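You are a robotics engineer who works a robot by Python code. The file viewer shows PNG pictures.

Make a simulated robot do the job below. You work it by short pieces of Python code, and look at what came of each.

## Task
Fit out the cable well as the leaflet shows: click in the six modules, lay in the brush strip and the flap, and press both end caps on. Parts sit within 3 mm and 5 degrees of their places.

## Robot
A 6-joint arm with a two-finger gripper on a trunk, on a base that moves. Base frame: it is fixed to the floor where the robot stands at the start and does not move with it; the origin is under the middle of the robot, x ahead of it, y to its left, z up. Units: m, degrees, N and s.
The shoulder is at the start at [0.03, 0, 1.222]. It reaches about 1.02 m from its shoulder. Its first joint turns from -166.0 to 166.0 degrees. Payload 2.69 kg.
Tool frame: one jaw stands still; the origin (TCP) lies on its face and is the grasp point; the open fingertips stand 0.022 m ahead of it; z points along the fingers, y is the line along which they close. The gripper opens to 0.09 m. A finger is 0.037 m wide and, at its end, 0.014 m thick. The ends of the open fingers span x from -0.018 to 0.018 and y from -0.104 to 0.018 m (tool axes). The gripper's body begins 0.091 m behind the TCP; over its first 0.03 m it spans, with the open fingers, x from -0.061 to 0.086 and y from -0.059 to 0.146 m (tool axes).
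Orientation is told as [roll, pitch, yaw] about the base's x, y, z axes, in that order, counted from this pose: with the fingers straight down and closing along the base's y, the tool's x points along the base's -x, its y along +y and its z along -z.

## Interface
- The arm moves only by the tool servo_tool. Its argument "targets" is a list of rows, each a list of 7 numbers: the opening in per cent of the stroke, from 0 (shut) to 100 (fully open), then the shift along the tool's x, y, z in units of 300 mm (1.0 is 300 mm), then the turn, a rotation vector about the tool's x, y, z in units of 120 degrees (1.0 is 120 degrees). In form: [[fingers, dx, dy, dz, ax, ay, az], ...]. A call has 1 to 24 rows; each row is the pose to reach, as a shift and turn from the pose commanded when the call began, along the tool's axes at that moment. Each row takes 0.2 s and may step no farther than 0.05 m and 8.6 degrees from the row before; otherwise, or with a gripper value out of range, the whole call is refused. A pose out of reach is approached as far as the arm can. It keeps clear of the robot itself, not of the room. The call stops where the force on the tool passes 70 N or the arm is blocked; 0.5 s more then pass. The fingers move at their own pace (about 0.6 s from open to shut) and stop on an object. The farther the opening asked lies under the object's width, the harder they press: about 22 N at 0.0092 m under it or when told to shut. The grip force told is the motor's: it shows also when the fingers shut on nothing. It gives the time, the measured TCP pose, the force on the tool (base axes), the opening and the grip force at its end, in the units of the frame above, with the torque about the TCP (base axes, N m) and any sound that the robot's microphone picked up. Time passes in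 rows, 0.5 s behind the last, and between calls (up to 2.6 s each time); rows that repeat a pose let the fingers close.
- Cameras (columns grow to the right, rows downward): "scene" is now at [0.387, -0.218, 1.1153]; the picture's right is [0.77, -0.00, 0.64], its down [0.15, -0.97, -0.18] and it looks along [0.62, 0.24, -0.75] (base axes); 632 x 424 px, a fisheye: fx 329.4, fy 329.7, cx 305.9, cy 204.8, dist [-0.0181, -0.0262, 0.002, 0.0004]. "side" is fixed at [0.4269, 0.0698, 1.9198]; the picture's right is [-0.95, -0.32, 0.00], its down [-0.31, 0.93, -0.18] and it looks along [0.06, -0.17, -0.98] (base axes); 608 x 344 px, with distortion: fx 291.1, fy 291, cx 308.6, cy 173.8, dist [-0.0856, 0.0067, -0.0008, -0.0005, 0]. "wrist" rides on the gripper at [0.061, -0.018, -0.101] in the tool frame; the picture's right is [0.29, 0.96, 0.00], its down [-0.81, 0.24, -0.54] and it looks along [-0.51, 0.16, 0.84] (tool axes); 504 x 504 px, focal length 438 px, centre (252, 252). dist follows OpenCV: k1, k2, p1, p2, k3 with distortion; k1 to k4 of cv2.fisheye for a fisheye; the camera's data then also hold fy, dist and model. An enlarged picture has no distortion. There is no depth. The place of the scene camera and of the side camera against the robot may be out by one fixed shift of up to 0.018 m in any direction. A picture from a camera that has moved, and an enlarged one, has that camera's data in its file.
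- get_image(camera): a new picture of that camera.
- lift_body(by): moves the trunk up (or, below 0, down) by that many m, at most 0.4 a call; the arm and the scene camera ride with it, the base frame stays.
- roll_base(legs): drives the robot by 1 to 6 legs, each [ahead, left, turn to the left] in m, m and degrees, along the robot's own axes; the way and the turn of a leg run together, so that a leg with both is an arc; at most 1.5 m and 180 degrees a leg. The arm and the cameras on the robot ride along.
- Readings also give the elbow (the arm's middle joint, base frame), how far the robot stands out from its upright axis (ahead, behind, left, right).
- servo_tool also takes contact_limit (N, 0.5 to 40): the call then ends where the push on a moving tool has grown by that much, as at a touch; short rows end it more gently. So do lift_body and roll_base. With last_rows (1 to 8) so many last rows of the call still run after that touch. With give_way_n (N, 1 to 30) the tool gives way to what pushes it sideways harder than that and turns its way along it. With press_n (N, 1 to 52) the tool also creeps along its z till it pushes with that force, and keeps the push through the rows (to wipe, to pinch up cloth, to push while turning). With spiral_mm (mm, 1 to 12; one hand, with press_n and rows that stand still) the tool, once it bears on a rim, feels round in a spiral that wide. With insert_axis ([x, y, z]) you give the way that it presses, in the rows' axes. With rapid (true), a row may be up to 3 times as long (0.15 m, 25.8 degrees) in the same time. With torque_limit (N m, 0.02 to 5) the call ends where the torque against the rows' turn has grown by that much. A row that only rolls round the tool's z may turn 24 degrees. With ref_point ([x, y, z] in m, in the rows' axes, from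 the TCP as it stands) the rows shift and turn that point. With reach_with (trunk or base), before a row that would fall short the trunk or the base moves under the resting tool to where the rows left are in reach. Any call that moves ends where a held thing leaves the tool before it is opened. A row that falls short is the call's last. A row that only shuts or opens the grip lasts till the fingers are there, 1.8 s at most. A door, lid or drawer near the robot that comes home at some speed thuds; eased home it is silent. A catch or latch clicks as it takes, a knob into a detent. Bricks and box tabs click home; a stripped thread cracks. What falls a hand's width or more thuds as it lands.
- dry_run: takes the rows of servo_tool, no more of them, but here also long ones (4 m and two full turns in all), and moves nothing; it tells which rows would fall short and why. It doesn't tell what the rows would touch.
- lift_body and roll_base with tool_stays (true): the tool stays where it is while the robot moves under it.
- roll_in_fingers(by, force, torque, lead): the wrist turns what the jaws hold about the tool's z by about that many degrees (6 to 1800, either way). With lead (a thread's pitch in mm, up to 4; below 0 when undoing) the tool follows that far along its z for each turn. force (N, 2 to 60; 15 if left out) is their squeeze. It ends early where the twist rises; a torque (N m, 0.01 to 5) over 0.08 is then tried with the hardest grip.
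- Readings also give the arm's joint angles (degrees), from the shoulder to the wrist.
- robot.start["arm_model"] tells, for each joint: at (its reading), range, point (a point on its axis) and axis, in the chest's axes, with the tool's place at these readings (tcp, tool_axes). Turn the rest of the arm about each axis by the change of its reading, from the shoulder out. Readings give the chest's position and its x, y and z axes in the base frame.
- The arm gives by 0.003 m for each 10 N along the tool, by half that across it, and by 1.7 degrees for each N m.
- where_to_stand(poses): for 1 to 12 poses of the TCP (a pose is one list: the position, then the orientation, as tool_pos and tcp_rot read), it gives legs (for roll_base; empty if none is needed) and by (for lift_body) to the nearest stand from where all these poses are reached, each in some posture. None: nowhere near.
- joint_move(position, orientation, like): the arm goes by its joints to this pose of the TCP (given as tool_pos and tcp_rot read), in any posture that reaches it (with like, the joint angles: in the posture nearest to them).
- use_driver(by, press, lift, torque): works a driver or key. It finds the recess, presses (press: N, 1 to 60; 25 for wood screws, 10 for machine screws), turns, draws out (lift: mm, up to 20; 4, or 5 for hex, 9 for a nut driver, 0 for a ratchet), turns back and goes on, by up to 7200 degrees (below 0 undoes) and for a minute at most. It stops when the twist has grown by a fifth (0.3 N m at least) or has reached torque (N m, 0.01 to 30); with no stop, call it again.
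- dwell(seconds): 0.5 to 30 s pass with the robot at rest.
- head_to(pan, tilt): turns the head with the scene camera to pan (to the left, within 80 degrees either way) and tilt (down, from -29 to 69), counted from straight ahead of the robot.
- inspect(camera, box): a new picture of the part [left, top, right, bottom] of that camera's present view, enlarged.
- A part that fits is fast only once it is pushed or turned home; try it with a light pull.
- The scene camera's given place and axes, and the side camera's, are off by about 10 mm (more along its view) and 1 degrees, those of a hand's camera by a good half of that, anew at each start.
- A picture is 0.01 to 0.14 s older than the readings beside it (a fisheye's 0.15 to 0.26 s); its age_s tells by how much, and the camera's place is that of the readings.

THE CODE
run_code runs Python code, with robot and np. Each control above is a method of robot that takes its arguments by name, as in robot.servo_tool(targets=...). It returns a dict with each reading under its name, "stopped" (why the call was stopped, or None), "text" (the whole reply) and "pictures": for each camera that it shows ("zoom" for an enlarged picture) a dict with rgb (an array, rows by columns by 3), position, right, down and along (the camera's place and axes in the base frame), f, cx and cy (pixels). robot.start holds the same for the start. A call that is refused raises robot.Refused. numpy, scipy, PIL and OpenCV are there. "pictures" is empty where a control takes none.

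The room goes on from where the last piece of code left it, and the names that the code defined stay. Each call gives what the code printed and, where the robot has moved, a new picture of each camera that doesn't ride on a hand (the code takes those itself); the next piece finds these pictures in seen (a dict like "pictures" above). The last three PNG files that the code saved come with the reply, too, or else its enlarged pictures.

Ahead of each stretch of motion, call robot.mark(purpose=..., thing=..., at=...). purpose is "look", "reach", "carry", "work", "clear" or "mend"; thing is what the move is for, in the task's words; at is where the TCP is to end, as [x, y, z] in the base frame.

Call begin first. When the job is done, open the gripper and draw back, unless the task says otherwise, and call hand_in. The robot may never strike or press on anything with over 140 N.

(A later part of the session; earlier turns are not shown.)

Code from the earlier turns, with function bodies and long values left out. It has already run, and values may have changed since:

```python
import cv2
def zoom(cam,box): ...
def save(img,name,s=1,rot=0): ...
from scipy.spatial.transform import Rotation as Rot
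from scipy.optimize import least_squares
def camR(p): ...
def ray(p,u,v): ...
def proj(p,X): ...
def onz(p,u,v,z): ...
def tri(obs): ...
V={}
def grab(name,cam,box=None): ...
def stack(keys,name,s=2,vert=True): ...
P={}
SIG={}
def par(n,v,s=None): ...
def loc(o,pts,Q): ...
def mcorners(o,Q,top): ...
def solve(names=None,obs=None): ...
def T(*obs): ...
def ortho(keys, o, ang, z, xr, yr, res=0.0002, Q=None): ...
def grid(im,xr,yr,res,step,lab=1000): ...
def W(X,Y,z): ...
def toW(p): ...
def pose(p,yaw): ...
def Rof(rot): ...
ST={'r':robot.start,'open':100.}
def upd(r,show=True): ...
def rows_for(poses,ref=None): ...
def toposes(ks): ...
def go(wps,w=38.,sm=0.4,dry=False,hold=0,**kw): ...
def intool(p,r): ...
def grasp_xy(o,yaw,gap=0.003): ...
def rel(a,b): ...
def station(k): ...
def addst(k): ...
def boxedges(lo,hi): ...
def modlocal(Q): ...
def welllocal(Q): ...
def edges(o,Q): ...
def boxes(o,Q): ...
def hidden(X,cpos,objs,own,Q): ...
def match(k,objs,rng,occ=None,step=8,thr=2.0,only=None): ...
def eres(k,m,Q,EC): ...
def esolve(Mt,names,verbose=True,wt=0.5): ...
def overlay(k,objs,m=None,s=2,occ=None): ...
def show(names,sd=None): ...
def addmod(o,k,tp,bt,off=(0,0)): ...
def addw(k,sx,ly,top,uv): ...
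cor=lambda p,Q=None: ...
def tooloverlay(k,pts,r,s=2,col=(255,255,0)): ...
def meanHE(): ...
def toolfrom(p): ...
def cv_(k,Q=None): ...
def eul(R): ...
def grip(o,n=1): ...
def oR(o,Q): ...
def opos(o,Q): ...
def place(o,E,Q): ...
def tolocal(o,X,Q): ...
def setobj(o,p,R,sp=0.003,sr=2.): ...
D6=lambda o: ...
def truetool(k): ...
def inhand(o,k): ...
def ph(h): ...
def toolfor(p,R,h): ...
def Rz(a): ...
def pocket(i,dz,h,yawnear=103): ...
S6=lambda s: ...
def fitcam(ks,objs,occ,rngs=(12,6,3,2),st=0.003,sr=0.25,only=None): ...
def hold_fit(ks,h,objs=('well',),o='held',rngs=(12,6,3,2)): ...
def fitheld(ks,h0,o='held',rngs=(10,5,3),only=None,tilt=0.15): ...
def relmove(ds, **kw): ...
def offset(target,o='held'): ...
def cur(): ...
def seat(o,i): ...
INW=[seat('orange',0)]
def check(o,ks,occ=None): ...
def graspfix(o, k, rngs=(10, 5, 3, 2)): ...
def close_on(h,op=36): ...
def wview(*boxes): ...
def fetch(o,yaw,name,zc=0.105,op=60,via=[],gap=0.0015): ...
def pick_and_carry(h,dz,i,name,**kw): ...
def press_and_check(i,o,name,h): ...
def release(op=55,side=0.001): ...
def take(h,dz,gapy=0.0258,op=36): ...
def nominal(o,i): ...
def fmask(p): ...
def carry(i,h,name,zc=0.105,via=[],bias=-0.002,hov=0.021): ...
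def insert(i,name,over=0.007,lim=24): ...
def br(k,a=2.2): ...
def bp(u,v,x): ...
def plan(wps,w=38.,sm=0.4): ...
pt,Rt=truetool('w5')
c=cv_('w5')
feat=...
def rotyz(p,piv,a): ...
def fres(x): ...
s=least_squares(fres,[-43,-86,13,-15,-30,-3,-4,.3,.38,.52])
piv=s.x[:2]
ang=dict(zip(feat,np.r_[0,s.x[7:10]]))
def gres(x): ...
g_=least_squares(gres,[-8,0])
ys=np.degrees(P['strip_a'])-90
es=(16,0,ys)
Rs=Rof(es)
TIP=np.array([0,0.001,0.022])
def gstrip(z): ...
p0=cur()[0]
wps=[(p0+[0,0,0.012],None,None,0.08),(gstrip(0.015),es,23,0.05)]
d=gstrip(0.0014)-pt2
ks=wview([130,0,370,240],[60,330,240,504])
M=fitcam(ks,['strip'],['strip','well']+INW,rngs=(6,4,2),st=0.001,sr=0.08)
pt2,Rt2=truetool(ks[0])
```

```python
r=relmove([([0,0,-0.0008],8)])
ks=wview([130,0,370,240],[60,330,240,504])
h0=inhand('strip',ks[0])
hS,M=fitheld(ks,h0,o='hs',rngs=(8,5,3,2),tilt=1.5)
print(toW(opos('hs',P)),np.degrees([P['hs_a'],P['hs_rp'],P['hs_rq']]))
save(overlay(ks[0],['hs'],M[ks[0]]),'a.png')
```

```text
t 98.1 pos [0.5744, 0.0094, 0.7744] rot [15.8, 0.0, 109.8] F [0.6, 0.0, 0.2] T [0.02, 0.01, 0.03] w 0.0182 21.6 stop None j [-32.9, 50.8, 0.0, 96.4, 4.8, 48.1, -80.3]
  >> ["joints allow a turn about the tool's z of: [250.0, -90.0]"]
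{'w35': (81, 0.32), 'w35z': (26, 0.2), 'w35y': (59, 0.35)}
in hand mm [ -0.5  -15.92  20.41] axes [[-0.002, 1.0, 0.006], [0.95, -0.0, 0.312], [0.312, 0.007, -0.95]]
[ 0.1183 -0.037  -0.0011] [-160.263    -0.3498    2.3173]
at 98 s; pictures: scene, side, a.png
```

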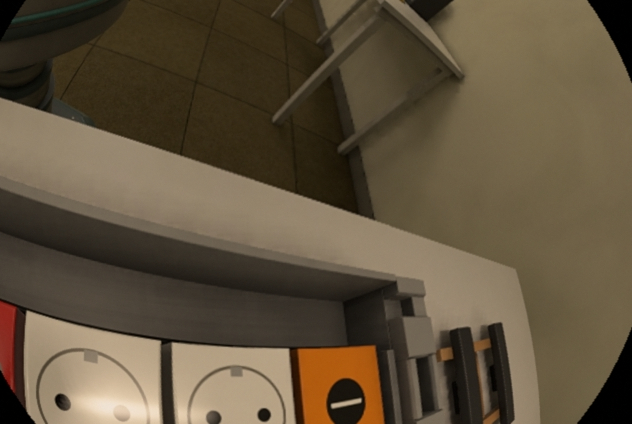

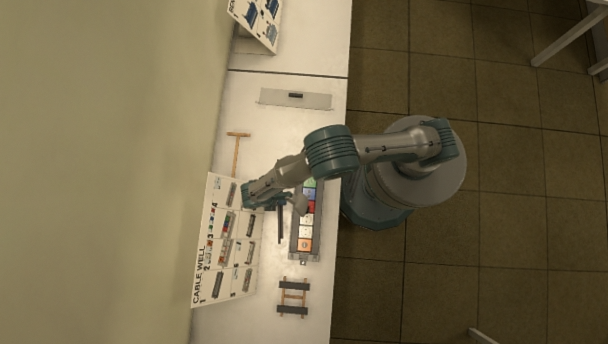

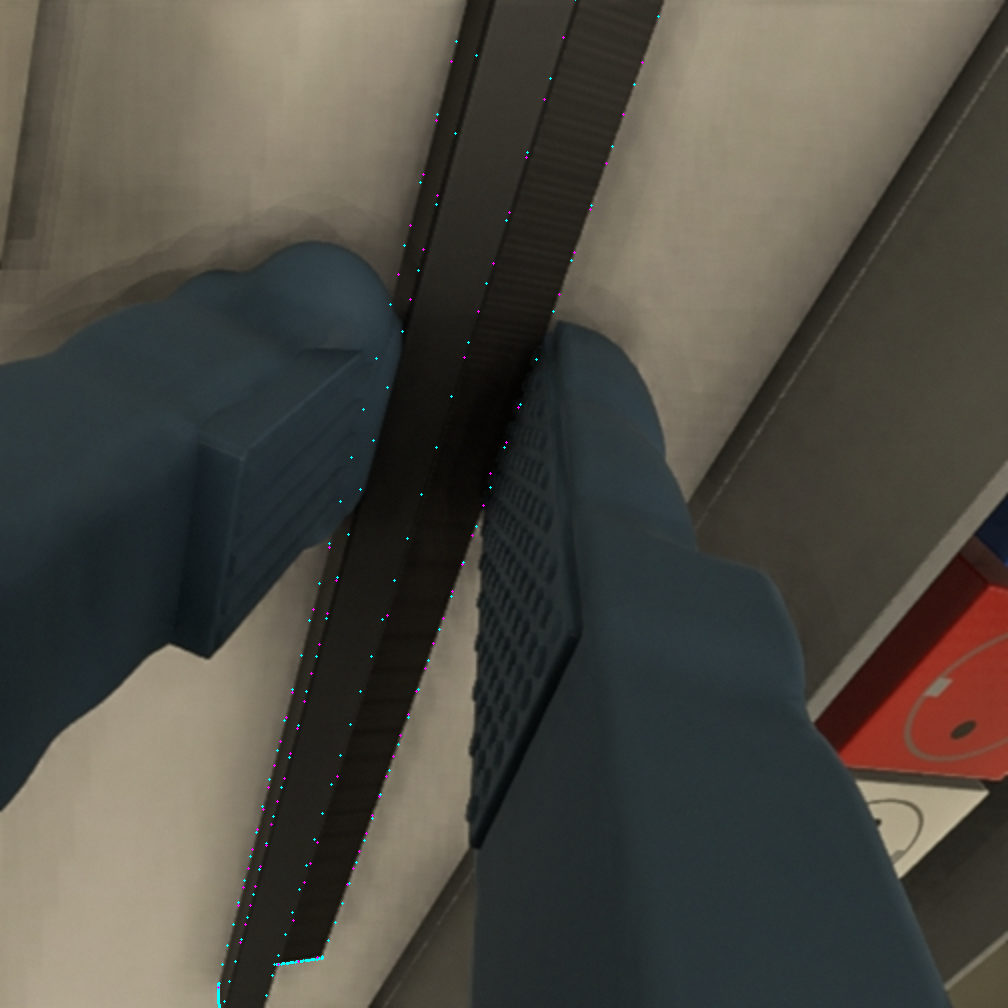

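```python
AM=robot.start['arm_model']
def fk(q,chest):
    Rm=np.eye(3);tm=np.zeros(3)
    for i in range(7):
        if i==2: continue
        Ri=Rot.from_rotvec(np.array(AM['axis'][i])*(q[i]-AM['at'][i]),degrees=True).as_matrix(); p=np.array(AM['point'][i])
        tm=tm+Rm@(p-Ri@p); Rm=Rm@Ri
    C=np.array(ST['r']['chest axes']).T
    return chest+C@(Rm@np.array(AM['tcp'])+tm), C@Rm@np.array(AM['tool_axes']).T
def ik(p,R,q0,chest):
    def f(x):
        pp,RR=fk(np.insert(x,2,0),chest); return np.r_[(pp-p)*200,Rot.from_matrix(RR.T@R).as_rotvec(degrees=True)]
    s=least_squares(f,np.delete(q0,2)); return np.insert(s.x,2,0),s.cost
ch=np.array(ST['r']['chest position']); print(fk(ST['r']['joint angles'],ch)[0],ST['r']['tool_pos'])
hS=(hS[0],Rof((16,0,0)).T@Rz(90)); ph(hS)
SLOT=-0.0432
def stripat(z,h): 
    t,Rt=toolfor(W(SLOT,0,z),Rz(np.degrees(P['well_a'])),h); return t,eul(Rt)
t,e=stripat(0.055,hS); print(t,e)
p0=cur()[0]
wps=[(p0+[-0.004,0,0.075],None,None,0.12),(np.r_[W(0.03,-0.02,0)[:2],p0[2]+0.085],(16,0,75),None,0.15),(np.r_[t[:2],p0[2]+0.085],e,None,0.15),(t,None,None,0.06)]
kk=plan(wps)
for dz in (0,-0.12):
    q=np.array(ST['r']['joint angles']); out=[]
    for k in kk:
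        q,c_=ik(k[:3],Rof(k[3:6]),q,ch+[0,0,dz]); out.append(np.r_[k[5],q[[0,1,3,4,5,6]]].round(0))
    print(dz); print(np.array(out)[::2]); print(out[-1])
```

```text
[0.5727 0.0104 0.7742] [0.5744, 0.0094, 0.7744]
in hand mm [ -0.5  -15.92  20.41] axes [[-0.0, 1.0, 0.0], [0.961, 0.0, 0.276], [0.276, 0.0, -0.961]]
[0.4272 0.0141 0.8299] [ 16.       0.     -76.5704]
0
[[110. -33.  50.  96.   5.  49. -81.]
 [110. -33.  46.  97.   5.  52. -80.]
 [104. -33.  41. 100.   7.  53. -76.]
 [ 89. -33.  38. 107.  12.  49. -65.]
 [ 75. -34.  34. 114.  18.  44. -55.]
 [ 60. -33.  32. 118.  23.  39. -46.]
 [ 45. -33.  30. 122.  29.  34. -37.]
 [ 30. -33.  29. 126.  35.  29. -28.]
 [ 16. -34.  27. 130.  41.  23. -19.]
 [  1. -36.  25. 133.  48.  18. -10.]
 [-14. -38.  24. 136.  54.  12.   0.]
 [-29. -42.  23. 138.  55.   7.  16.]
 [-44. -45.  23. 139.  11.   2.  78.]
 [-58. -49.  22. 139. -60.   5. 166.]
 [-72. -52.  23. 139. -62.  10. 185.]
 [-77. -53.  26. 138. -73.  11. 201.]
 [-77. -53.  28. 138. -83.  10. 211.]]
[-77. -53.  28. 138. -83.  10. 211.]
-0.12
[[110. -33.  38.  97.   4.  61. -79.]
 [110. -33.  35.  96.   4.  65. -79.]
 [104. -33.  31.  97.   6.  67. -74.]
 [ 89. -33.  26. 104.  10.  63. -62.]
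 [ 75. -33.  22. 111.  14.  59. -50.]
 [ 60. -33.  20. 115.  18.  54. -38.]
 [ 45. -33.  17. 118.  21.  50. -26.]
 [ 30. -33.  15. 122.  23.  45. -14.]
 [ 16. -34.  12. 126.  25.  39.   0.]
 [  1. -36.  10. 129.  24.  34.  16.]
 [-14. -38.   8. 132.  21.  29.  36.]
 [-29. -41.   6. 134.  13.  25.  60.]
 [-44. -45.   6. 135.   1.  23.  88.]
 [-58. -49.   5. 135. -11.  24. 117.]
 [-72. -52.   6. 135. -20.  27. 141.]
 [-77. -53.   8. 135. -24.  26. 150.]
 [-77. -53.  10. 136. -25.  24. 152.]]
[-77. -53.  10. 136. -25.  24. 152.]
at 98 s; pictures: none, as the robot has not moved
```

```python
robot.mark(purpose='carry',thing='brush strip',at=[float(x) for x in stripat(0.043,hS)[0]])
r=go([(cur()[0]+[-0.004,-0.001,0.022],None,None,0.06)])
if not r['stopped'] and r['gripper_force']>15:
    ks=wview([130,0,370,240],[60,330,240,504]); h1,M=fitheld(ks,hS,o='hs',rngs=(6,4,2),tilt=1.0)
    r=upd(robot.lift_body(by=-0.12,tool_stays=True))
ks=wview([130,0,370,240],[60,330,240,504]); h2,M=fitheld(ks,hS,o='hs',rngs=(6,4,2),tilt=1.0)
save(overlay(ks[0],['hs'],M[ks[0]]),'a.png')
```

```text
t 99.3 pos [0.5708, 0.0079, 0.7941] rot [15.8, 0.0, 109.8] F [0.0, 0.5, -0.8] T [-0.01, -0.01, 0.01] w 0.0182 21.7 stop None j [-32.9, 48.1, 0.0, 97.6, 4.7, 49.6, -80.1]
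  >> ["joints allow a turn about the tool's z of: [250.0, -90.0]"]
{'w36': (77, 0.28), 'w36z': (26, 0.26), 'w36y': (57, 0.3)}
in hand mm [ -2.72 -15.71  21.69] axes [[-0.001, 1.0, 0.005], [0.957, -0.001, 0.292], [0.292, 0.005, -0.956]]
t 101.7 pos [0.5703, 0.0077, 0.7946] rot [15.8, 0.0, 109.8] F [0.0, -0.2, -0.1] T [-0.03, 0.0, -0.02] w 0.0182 21.9 stop None j [-32.9, 36.4, 0.0, 97.0, 4.1, 61.9, -78.9]
{'w37': (75, 0.25), 'w37z': (29, 0.26), 'w37y': (59, 0.3)}
in hand mm [ -2.62 -15.73  21.56] axes [[-0.001, 1.0, 0.004], [0.956, -0.001, 0.293], [0.293, 0.004, -0.956]]
at 102 s; pictures: scene, side, a.png
```

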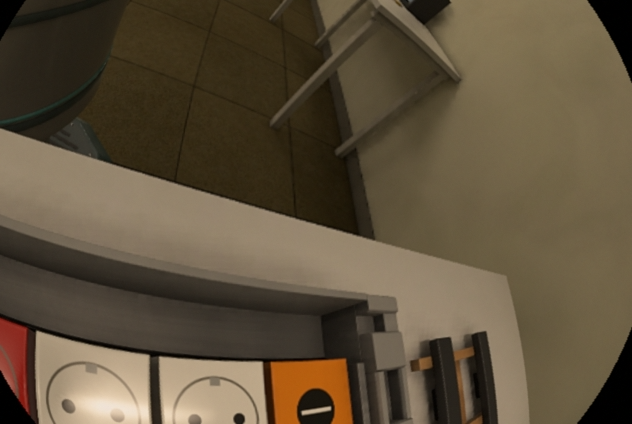

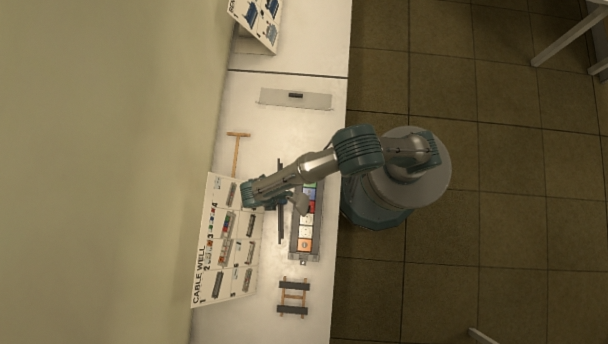

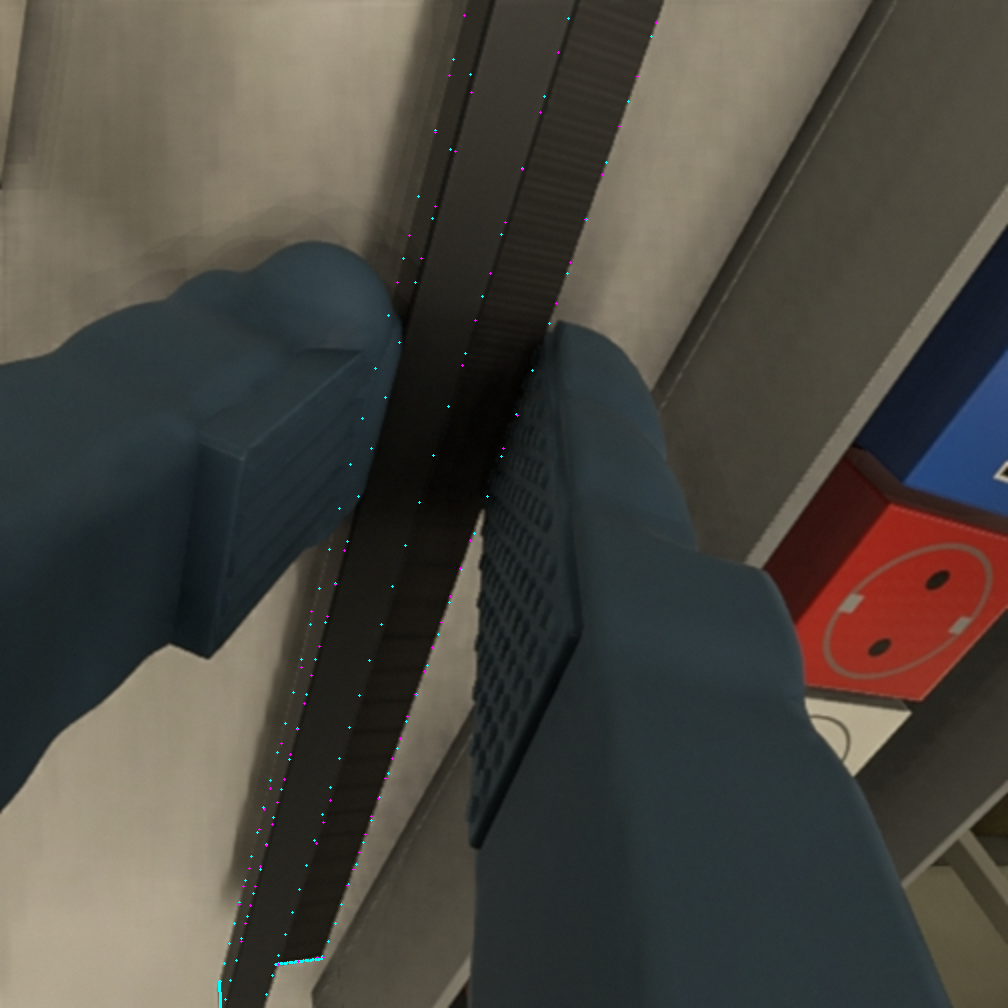

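```python
t,e=stripat(0.056,hS); p0=cur()[0]; zc=P['zt']+0.024+0.088
wps=[(np.r_[p0[:2]+[-0.006,-0.001],zc-0.01],None,None,0.12),(np.r_[W(0.03,-0.02,0)[:2],zc],(16,0,75),None,0.15),(np.r_[t[:2],zc],e,None,0.15),(t,None,None,0.06)]
go(wps,dry=True)
r=go(wps); print(t,cur()[0],eul(cur()[1]))
ks=wview([130,0,370,240],[60,330,240,504])
p,R=truetool(ks[0]); setobj('hs',p+R@hS[0],R@hS[1])
save(overlay(ks[0],['hs','well']+INW),'a.png')
z=grab('sX','side',[260,150,350,275]);save(z['rgb'],'b.png',2)
```

```text
32 rows; would fall short: row 22, 23, 24 (row 22: joint 6 at its end (1 is at the shoulder); short by 0.001 m and 35.0 degrees; another posture of the arm reaches the last pose; with reach_with the robot looks for a place from which the rows are in reach)
  >> ["joints allow a turn about the tool's z of: [170.0, -170.0]"]
t 108.9 pos [0.4283, 0.0138, 0.8333] rot [16.0, 0.1, -76.2] F [-0.4, -0.7, -0.4] T [-0.01, -0.01, 0.0] w 0.0182 22.6 stop None j [-52.7, 9.4, 0.0, 135.6, -24.7, 24.4, 151.0]
  >> ["joints allow a turn about the tool's z of: [20.0, -320.0]"]
[0.4272 0.0141 0.8309] [0.4282 0.0132 0.8333] [ 16.0075   0.0383 -76.1927]
at 109 s; pictures: scene, side, a.png, b.png
```

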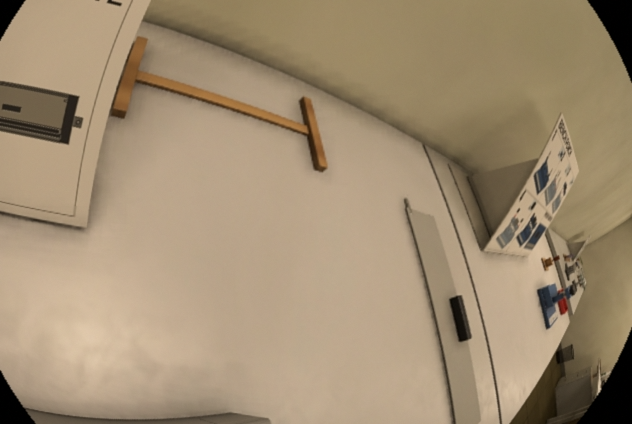

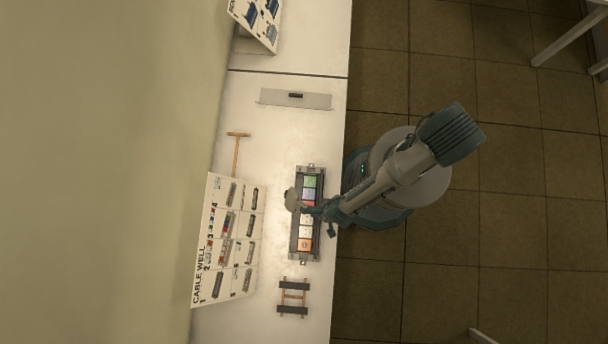

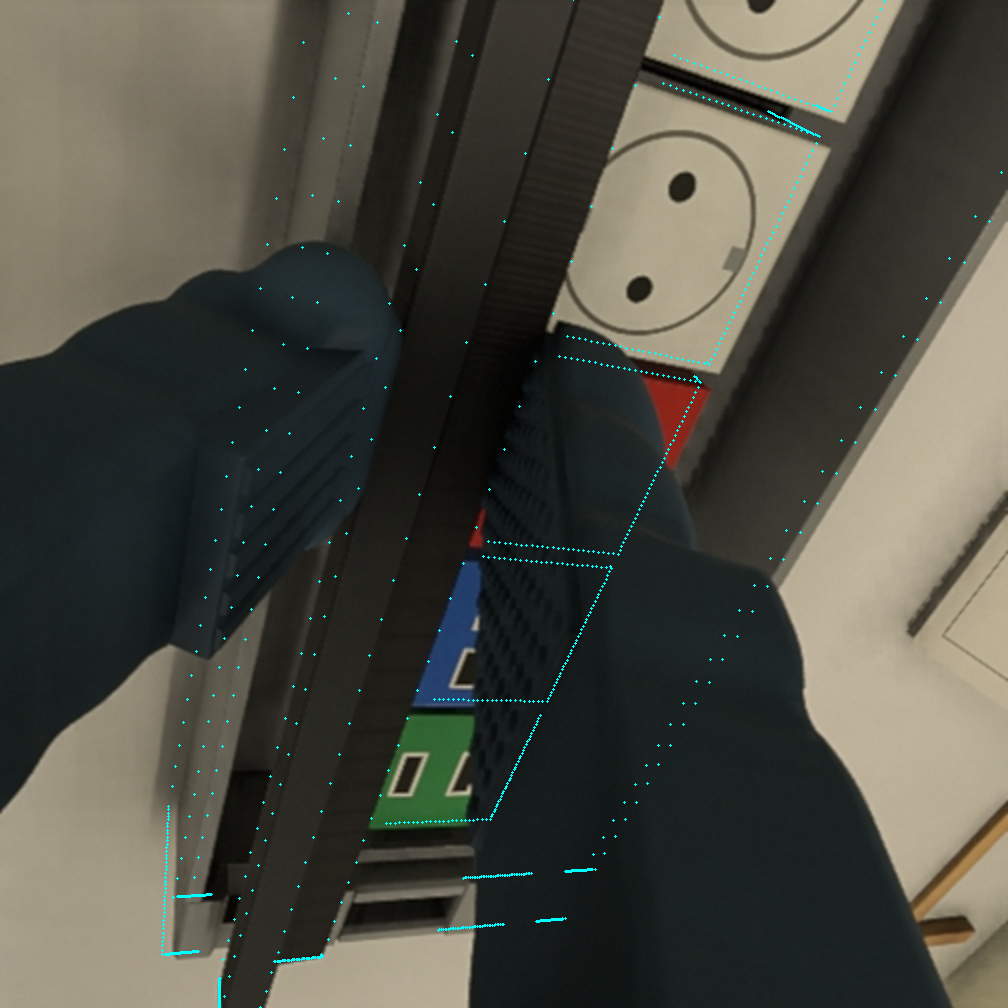

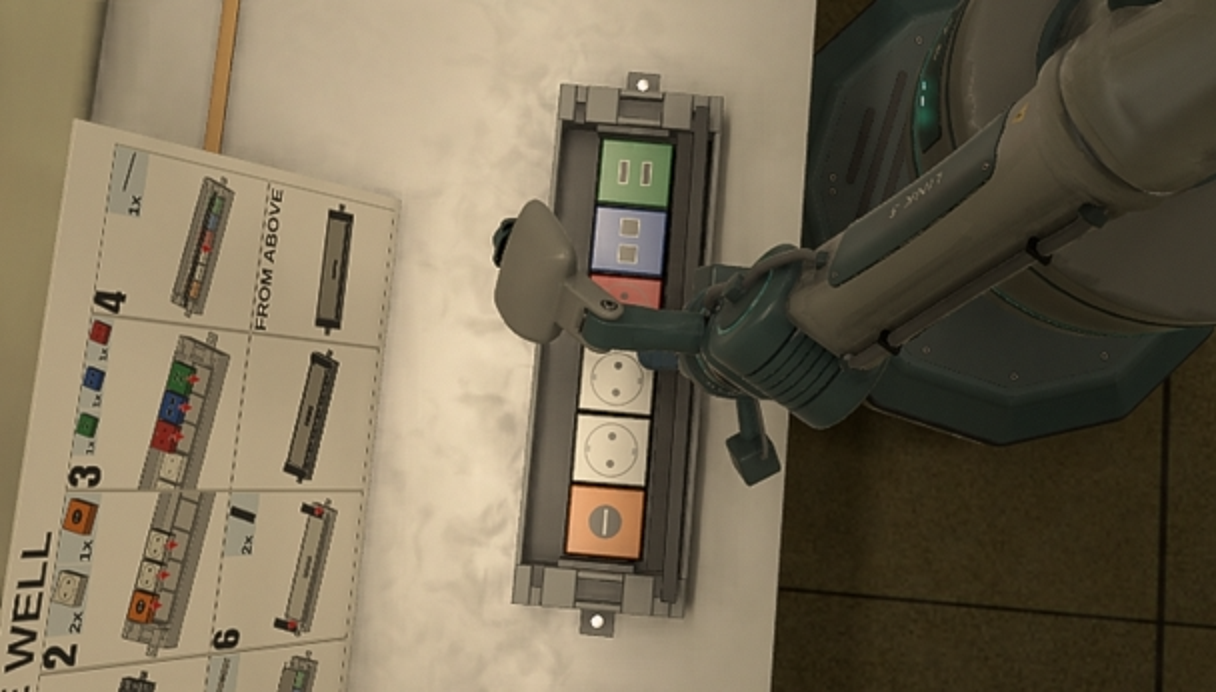

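```python
def sideviews(tag):
    out=[]
    for n,b in (('A',[285,155,340,190]),('B',[277,235,332,270])):
        grab('s'+tag+n,'side',b); out.append('s'+tag+n)
    return out
SIDE=['side_'+t+a for t in 'tr' for a in 'xyz']
def jointfit(ks,sk,o,h,objs,rngs=(10,5,3,2),tilt=(1.0,1.0),only=None,sonly=None):
    s=station(ks[0]); p,R=truetool(ks[0]); setobj(o,p+R@h[0],R@h[1]); occ=objs+[o]
    M=fitcam(ks,objs,occ,rngs=rngs,only=only)
    p,R=truetool(ks[0]); setobj(o,p+R@h[0],R@h[1]); SIG[o+'_rp'],SIG[o+'_rq']=np.radians(tilt)
    if sk:
        for rng in (4,2):
            Ms={k:match(k,objs,rng,occ=occ,step=8,only=sonly) for k in sk}; esolve(Ms,['side_rx','side_ry','side_rz','side_tz'],verbose=rng==2)
    for rng in (6,4,2):
        Mo={k:match(k,[o],rng*(V[k]['f']/438.5 if k[0]=='w' else 1.3),occ=occ,step=4 if k[0]=='s' else 6,only=only) for k in ks+sk}; sd=esolve(Mo,D6(o),verbose=rng==2)
    print('in well mm',(toW(opos(o,P))*1000).round(2),'rot',Rot.from_matrix(Rz(-np.degrees(P['well_a']))@oR(o,P)).as_euler('xyz',degrees=True).round(2),'sd',[round(sd[n]*(1000 if n[-1] in 'xyz' else 57.3),2) for n in D6(o)])
    h=inhand(o,ks[0]); ph(h); return h,M,Mo
sk=sideviews('38')
h3,M,Mo=jointfit(ks,sk,'hs',hS,['well']+INW)
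print('ends',[(toW(place('hs',np.array([[0,s*P['sl'],0]]),P)[0])*1000).round(2) for s in (1,-1)])
save(np.concatenate([overlay(k,['hs','well'],Mo[k],occ=['hs','well']+INW) for k in sk],0),'a.png')
save(overlay(ks[2],['hs','well']+INW,Mo[ks[2]]),'b.png')
```

```text
{'w38': (132, 0.17), 'w38z': (73, 0.44), 'w38y': (82, 0.35)}
w38_tx -2.77±0.30 | w38_ty -1.40±0.42 | w38_tz -0.98±0.18 | w38_rx 0.07±0.11 | w38_ry 0.10±0.09 | w38_rz 0.03±0.06
{'s38A': (88, 0.18), 's38B': (124, 0.29)}
{'w38': (63, 0.25), 'w38z': (23, 0.26), 'w38y': (62, 0.35), 's38A': (53, 0.7), 's38B': (57, 0.3)}
in well mm [-45.89   0.3   58.86] rot [0.05 1.53 0.5 ] sd [np.float64(0.11), np.float64(0.22), np.float64(0.28), np.float64(0.03), np.float64(0.13), np.float64(0.6)]
in hand mm [  0.47 -16.    18.97] axes [[0.001, 1.0, 0.0], [0.953, -0.001, 0.303], [0.303, 0.0, -0.953]]
ends [array([-47.36, 168.64,  59.  ]), array([ -44.42, -168.05,   58.72])]
at 109 s; pictures: a.png, b.png
```

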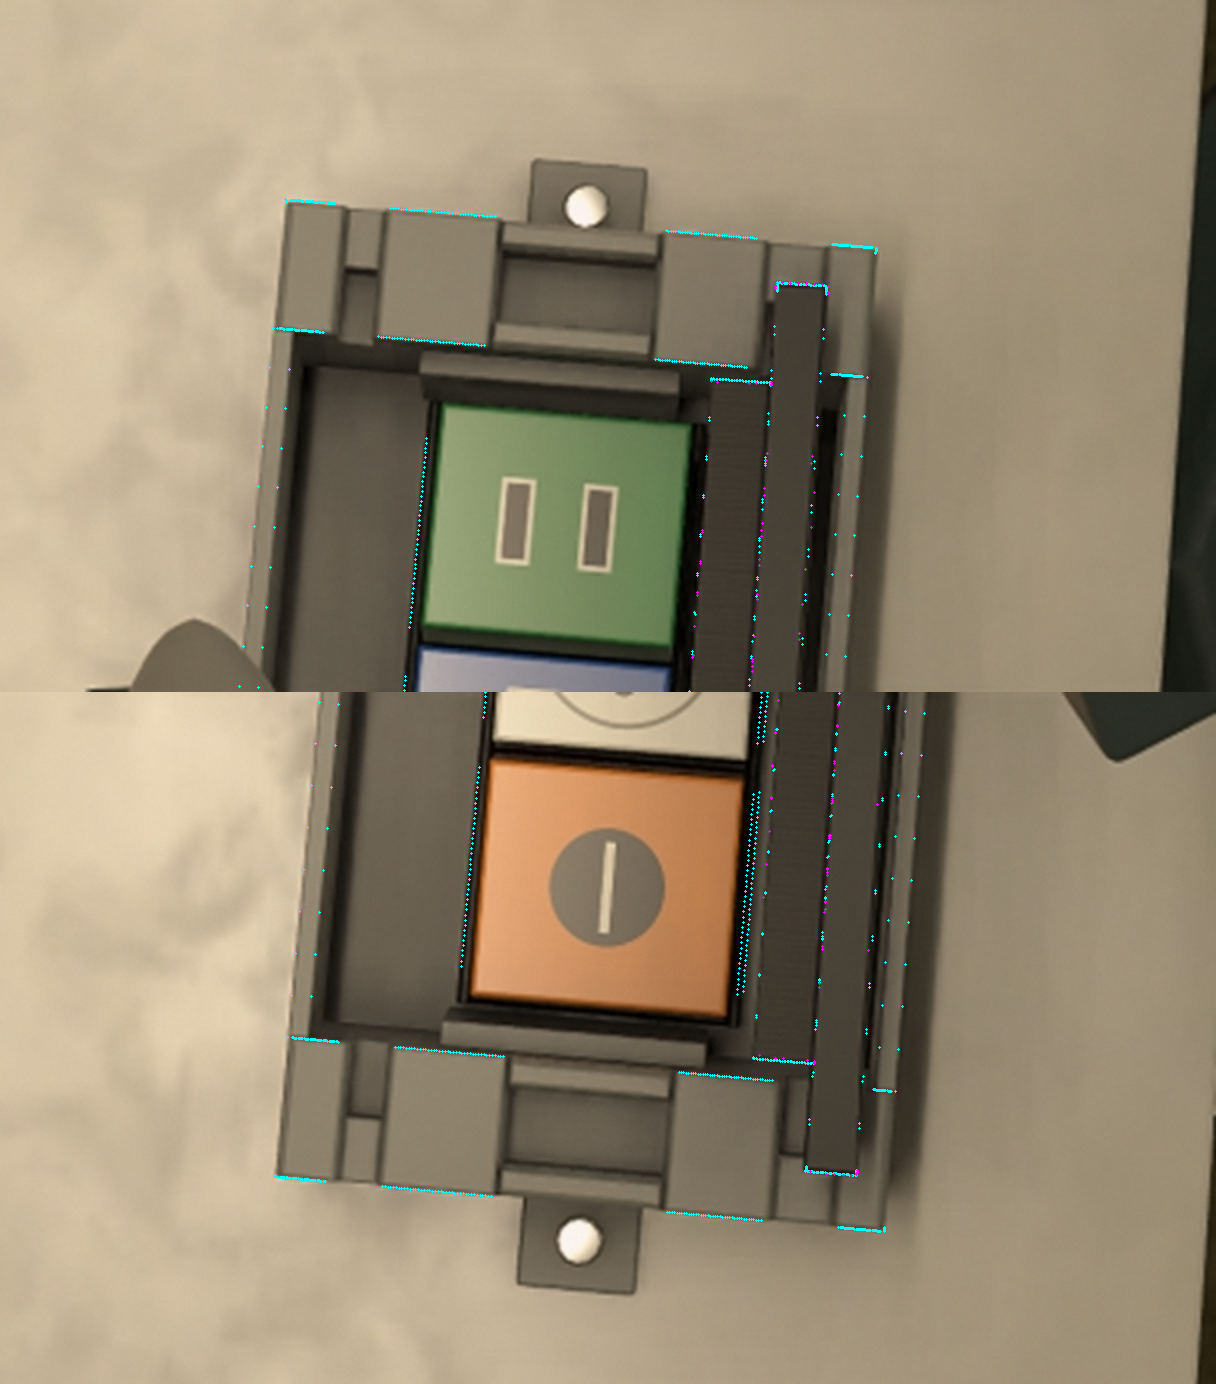

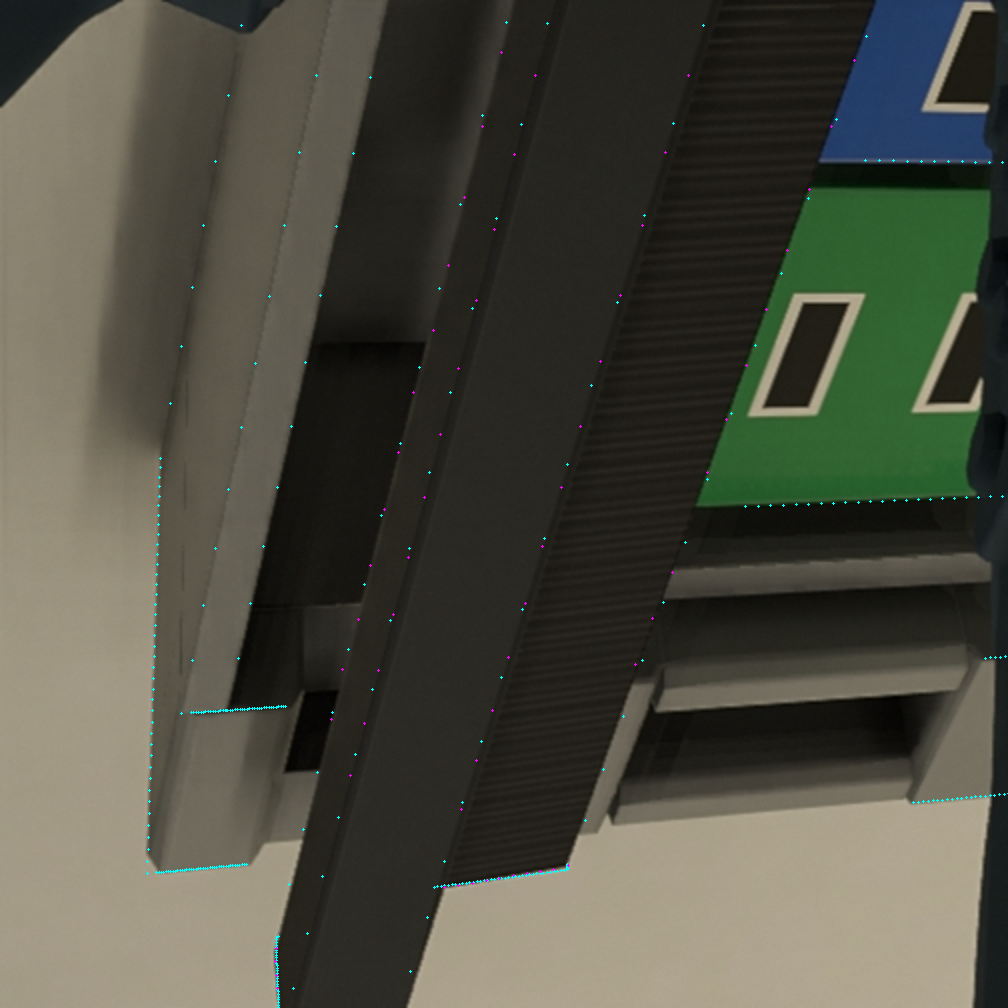

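```python
def corr(o,target,dyaw=None):
    d=target-opos(o,P); ya=(np.degrees(P['well_a']-P[o+'_a'])+90)%180-90
    arm=opos(o,P)-truetool(ks[0])[0]; d=d-(Rz(ya)@arm-arm); return d,ya
d,ya=corr('hs',W(SLOT,0,0.0485)); print(d,ya)
r=relmove([(d*[0.7,0.7,0.4],None,ya*0.7),(d*[1,1,0.8],None,ya),(d,None,ya)])
ks=wview([130,0,370,240],[60,330,240,504]); sk=sideviews('39')
h3,M,Mo=jointfit(ks,sk,'hs',h3,['well']+INW)
print('ends',[(toW(place('hs',np.array([[0,s*P['sl'],0]]),P)[0])*1000).round(2) for s in (1,-1)])
save(np.concatenate([overlay(k,['hs'],Mo[k],occ=['hs','well']+INW) for k in sk],0),'a.png')
```

```text
[ 0.0027  0.0002 -0.0104] -0.500827865213509
t 110.0 pos [0.43, 0.0141, 0.8222] rot [15.8, 0.1, -76.7] F [0.9, 1.3, 0.6] T [0.04, -0.04, -0.03] w 0.0182 21.5 stop None j [-52.6, 11.0, 0.0, 135.7, -26.4, 23.1, 153.2]
  >> ["joints allow a turn about the tool's z of: [20.0, -320.0]"]
{'w39': (134, 0.16), 'w39z': (68, 0.41), 'w39y': (98, 0.32)}
w39_tx -1.23±0.28 | w39_ty -0.12±0.39 | w39_tz -1.52±0.19 | w39_rx 0.05±0.11 | w39_ry 0.20±0.09 | w39_rz 0.07±0.06
{'s39A': (82, 0.16), 's39B': (119, 0.25)}
{'w39': (66, 0.16), 'w39z': (21, 0.27), 'w39y': (54, 0.36), 's39A': (46, 0.76), 's39B': (51, 0.28)}
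in well mm [-43.98   0.91  49.04] rot [ 0.    2.56 -0.02] sd [np.float64(0.11), np.float64(0.2), np.float64(0.28), np.float64(0.04), np.float64(0.13), np.float64(0.66)]
in hand mm [  0.58 -16.17  18.74] axes [[0.001, 1.0, 0.001], [0.948, -0.002, 0.319], [0.319, 0.0, -0.948]]
ends [array([-43.93, 169.26,  49.05]), array([ -44.03, -167.44,   49.04])]
at 110 s; pictures: scene, side, a.png
```

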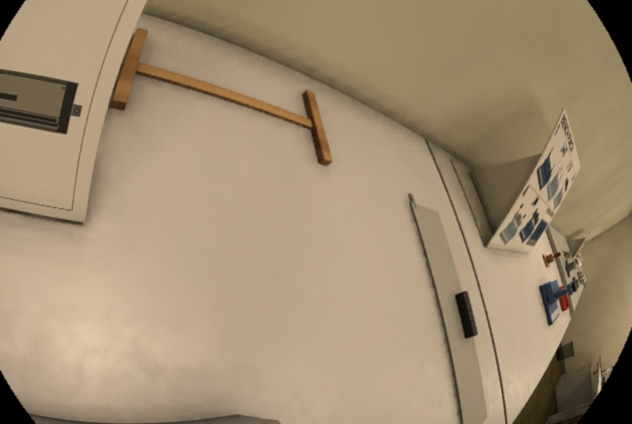

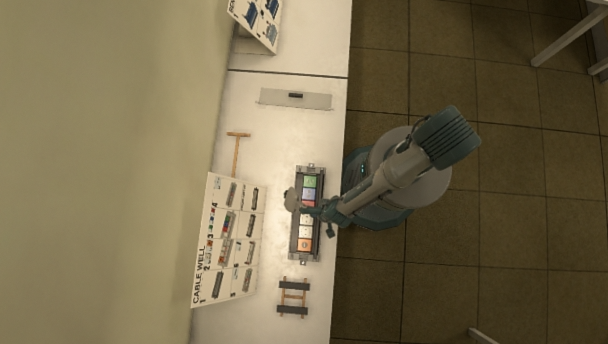

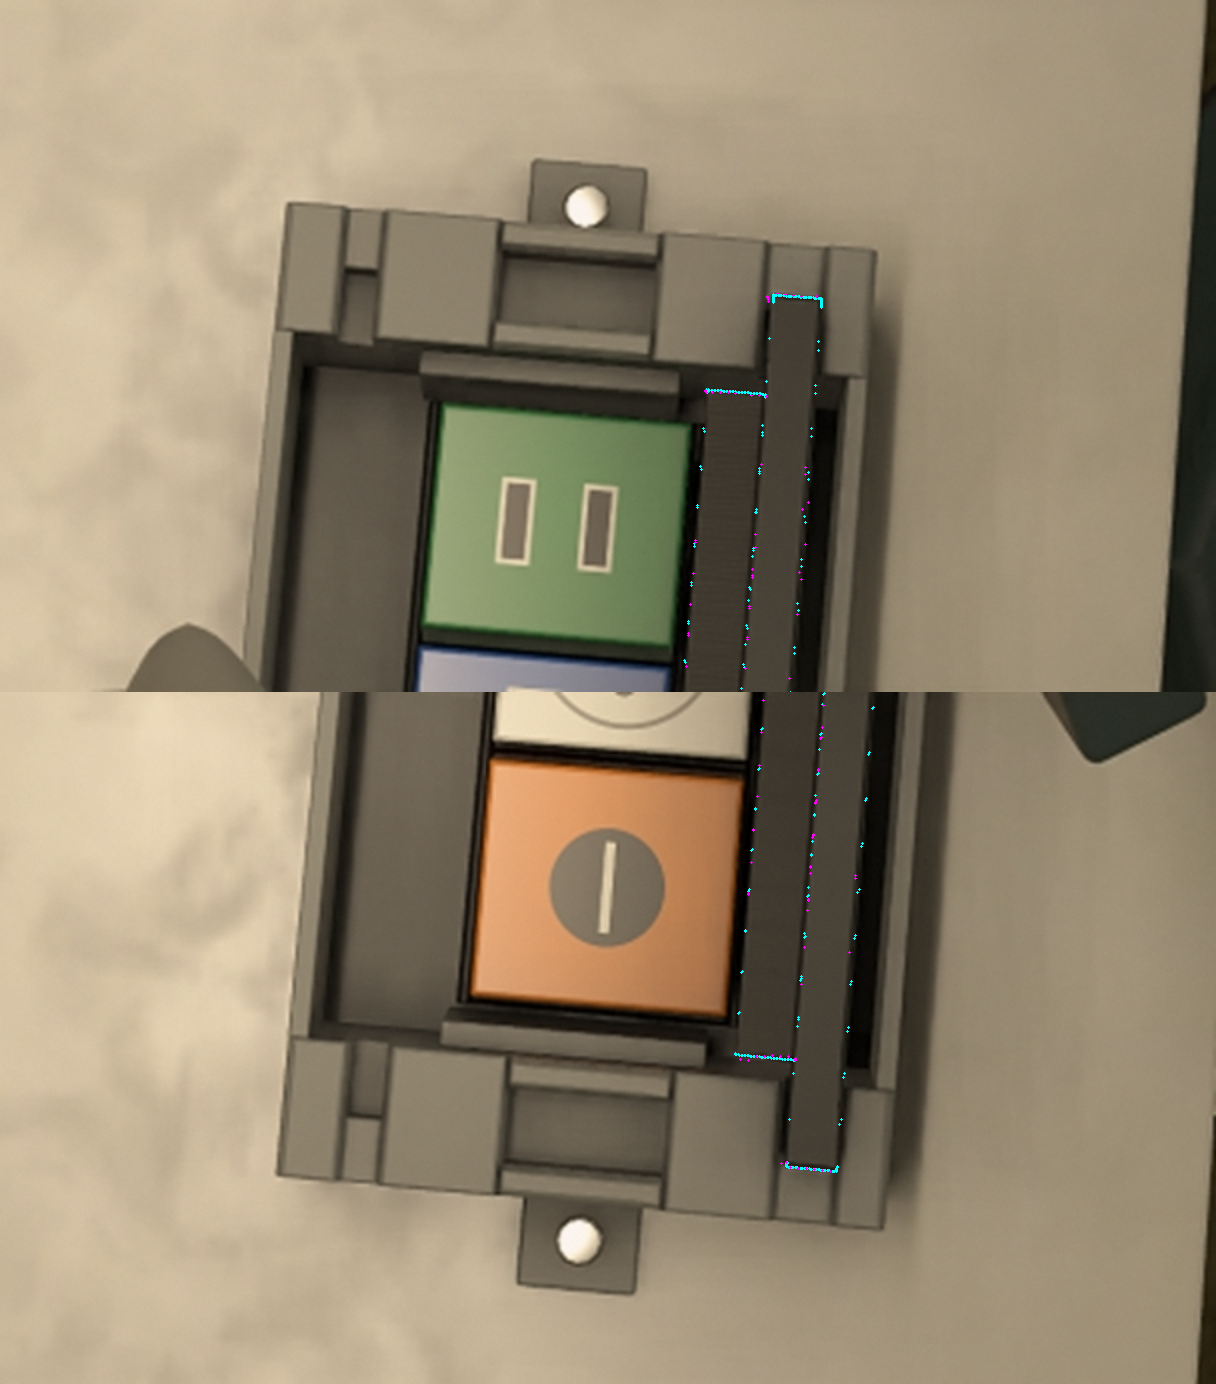

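```python
d,ya=corr('hs',W(SLOT,0,0.0460)); print(d,ya)
r=relmove([(d*[1,1,0.4],None,0),(d,None,0)],contact_limit=2.5)
ks=wview([130,0,370,240],[60,330,240,504]); sk=sideviews('40')
h3,M,Mo=jointfit(ks,sk,'hs',h3,['well']+INW)
print('ends',[(toW(place('hs',np.array([[0,s*P['sl'],0]]),P)[0])*1000).round(2) for s in (1,-1)])
save(np.concatenate([V[k]['rgb'][:,250:560] for k in sk],1),'a.png',2.5)
```

```text
[ 0.001  -0.0007 -0.003 ] 0.017369894227869054
t 110.7 pos [0.4327, 0.0129, 0.8186] rot [15.8, 0.0, -76.7] F [-0.8, 0.7, -1.1] T [0.0, -0.01, 0.01] w 0.0182 22.0 stop None j [-52.2, 11.4, 0.0, 135.8, -26.9, 22.5, 153.3]
  >> ["joints allow a turn about the tool's z of: [20.0, -320.0]"]
{'w40': (137, 0.18), 'w40z': (65, 0.38), 'w40y': (97, 0.37)}
w40_tx -2.49±0.28 | w40_ty -0.83±0.37 | w40_tz -0.98±0.18 | w40_rx -0.03±0.10 | w40_ry 0.17±0.09 | w40_rz -0.10±0.06
{'s40A': (87, 0.18), 's40B': (86, 0.21)}
{'w40': (68, 0.17), 'w40z': (22, 0.16), 'w40y': (58, 0.25), 's40A': (41, 1.12), 's40B': (50, 0.84)}
in well mm [-41.88  -1.46  44.38] rot [-0.45  3.32 -0.18] sd [np.float64(0.13), np.float64(0.22), np.float64(0.31), np.float64(0.04), np.float64(0.13), np.float64(0.62)]
in hand mm [  0.29 -16.1   19.87] axes [[-0.002, 1.0, 0.008], [0.944, -0.001, 0.331], [0.331, 0.008, -0.944]]
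ends [array([-41.43, 166.88,  43.06]), array([ -42.33, -169.81,   45.7 ])]
at 111 s; pictures: scene, side, a.png
```

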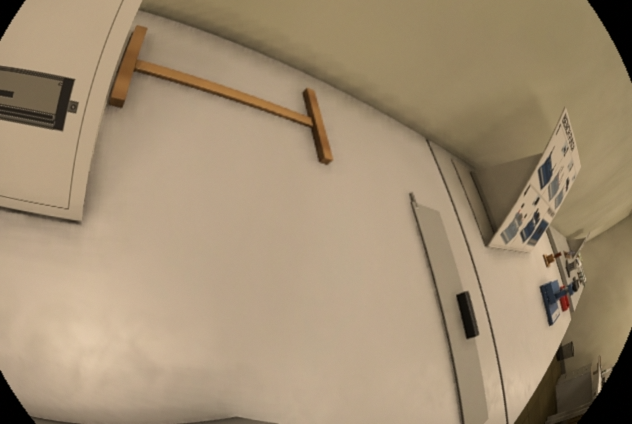

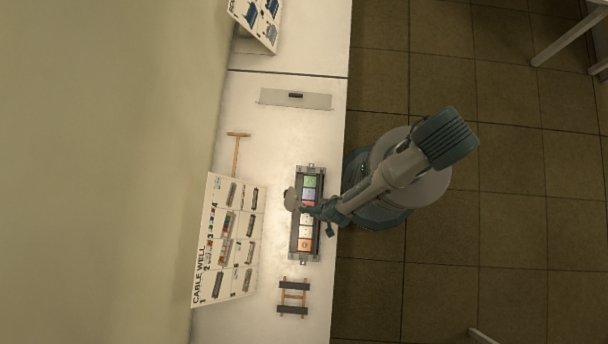

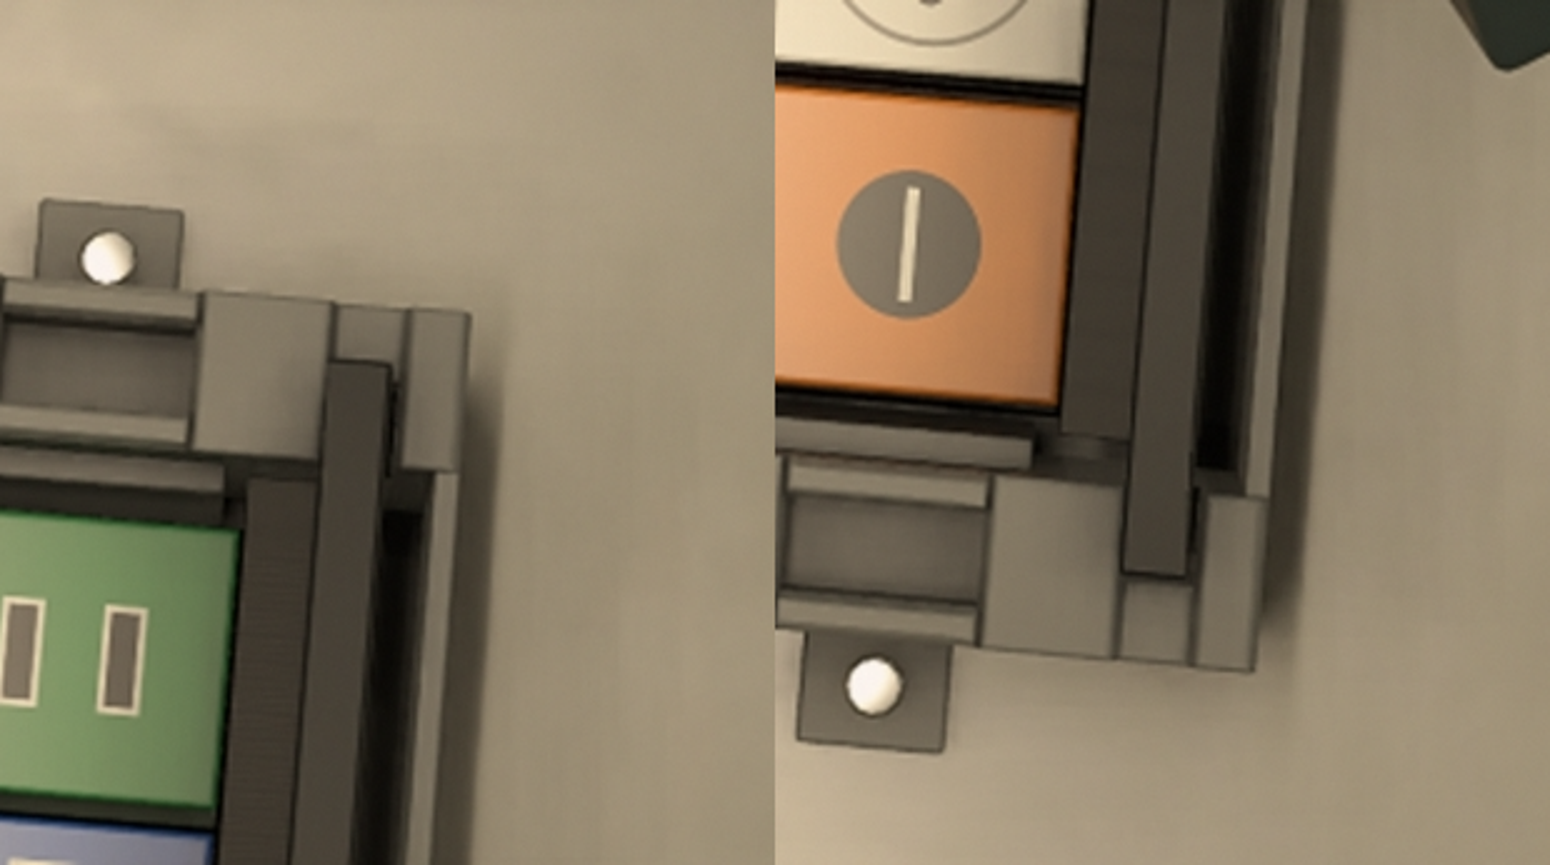

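```python
for k in ['w38','w39','w40']:
    m=match(k+'y',['hs'],3)  # unused
a=[cv2.convertScaleAbs(V[k+'y']['rgb'][330:504,100:330],alpha=2) for k in ['w38','w39','w40']]
save(np.concatenate(a,1),'b.png',2)
def endsY(sk,ztop):
    # bar's end edges, from the side camera, at a given height of its top
    out=[]
    for k,s in zip(sk,(-1,1)):
        xr=(-0.052,-0.034); yr=(0.160,0.178) if s>0 else (-0.178,-0.160)
        out.append(grid(cv2.convertScaleAbs(ortho([k],(P['well_x'],P['well_y']),P['well_a'],P['zt']+ztop,xr,yr,0.00005),alpha=1.5),xr,yr,0.00005,0.002))
    return np.concatenate(out[::-1],1)
save(np.concatenate([endsY(sk,0.0535),endsY(['sA','sB'],0.044)],0),'a.png',1.5)
```

```text
at 111 s; pictures: b.png, a.png
```

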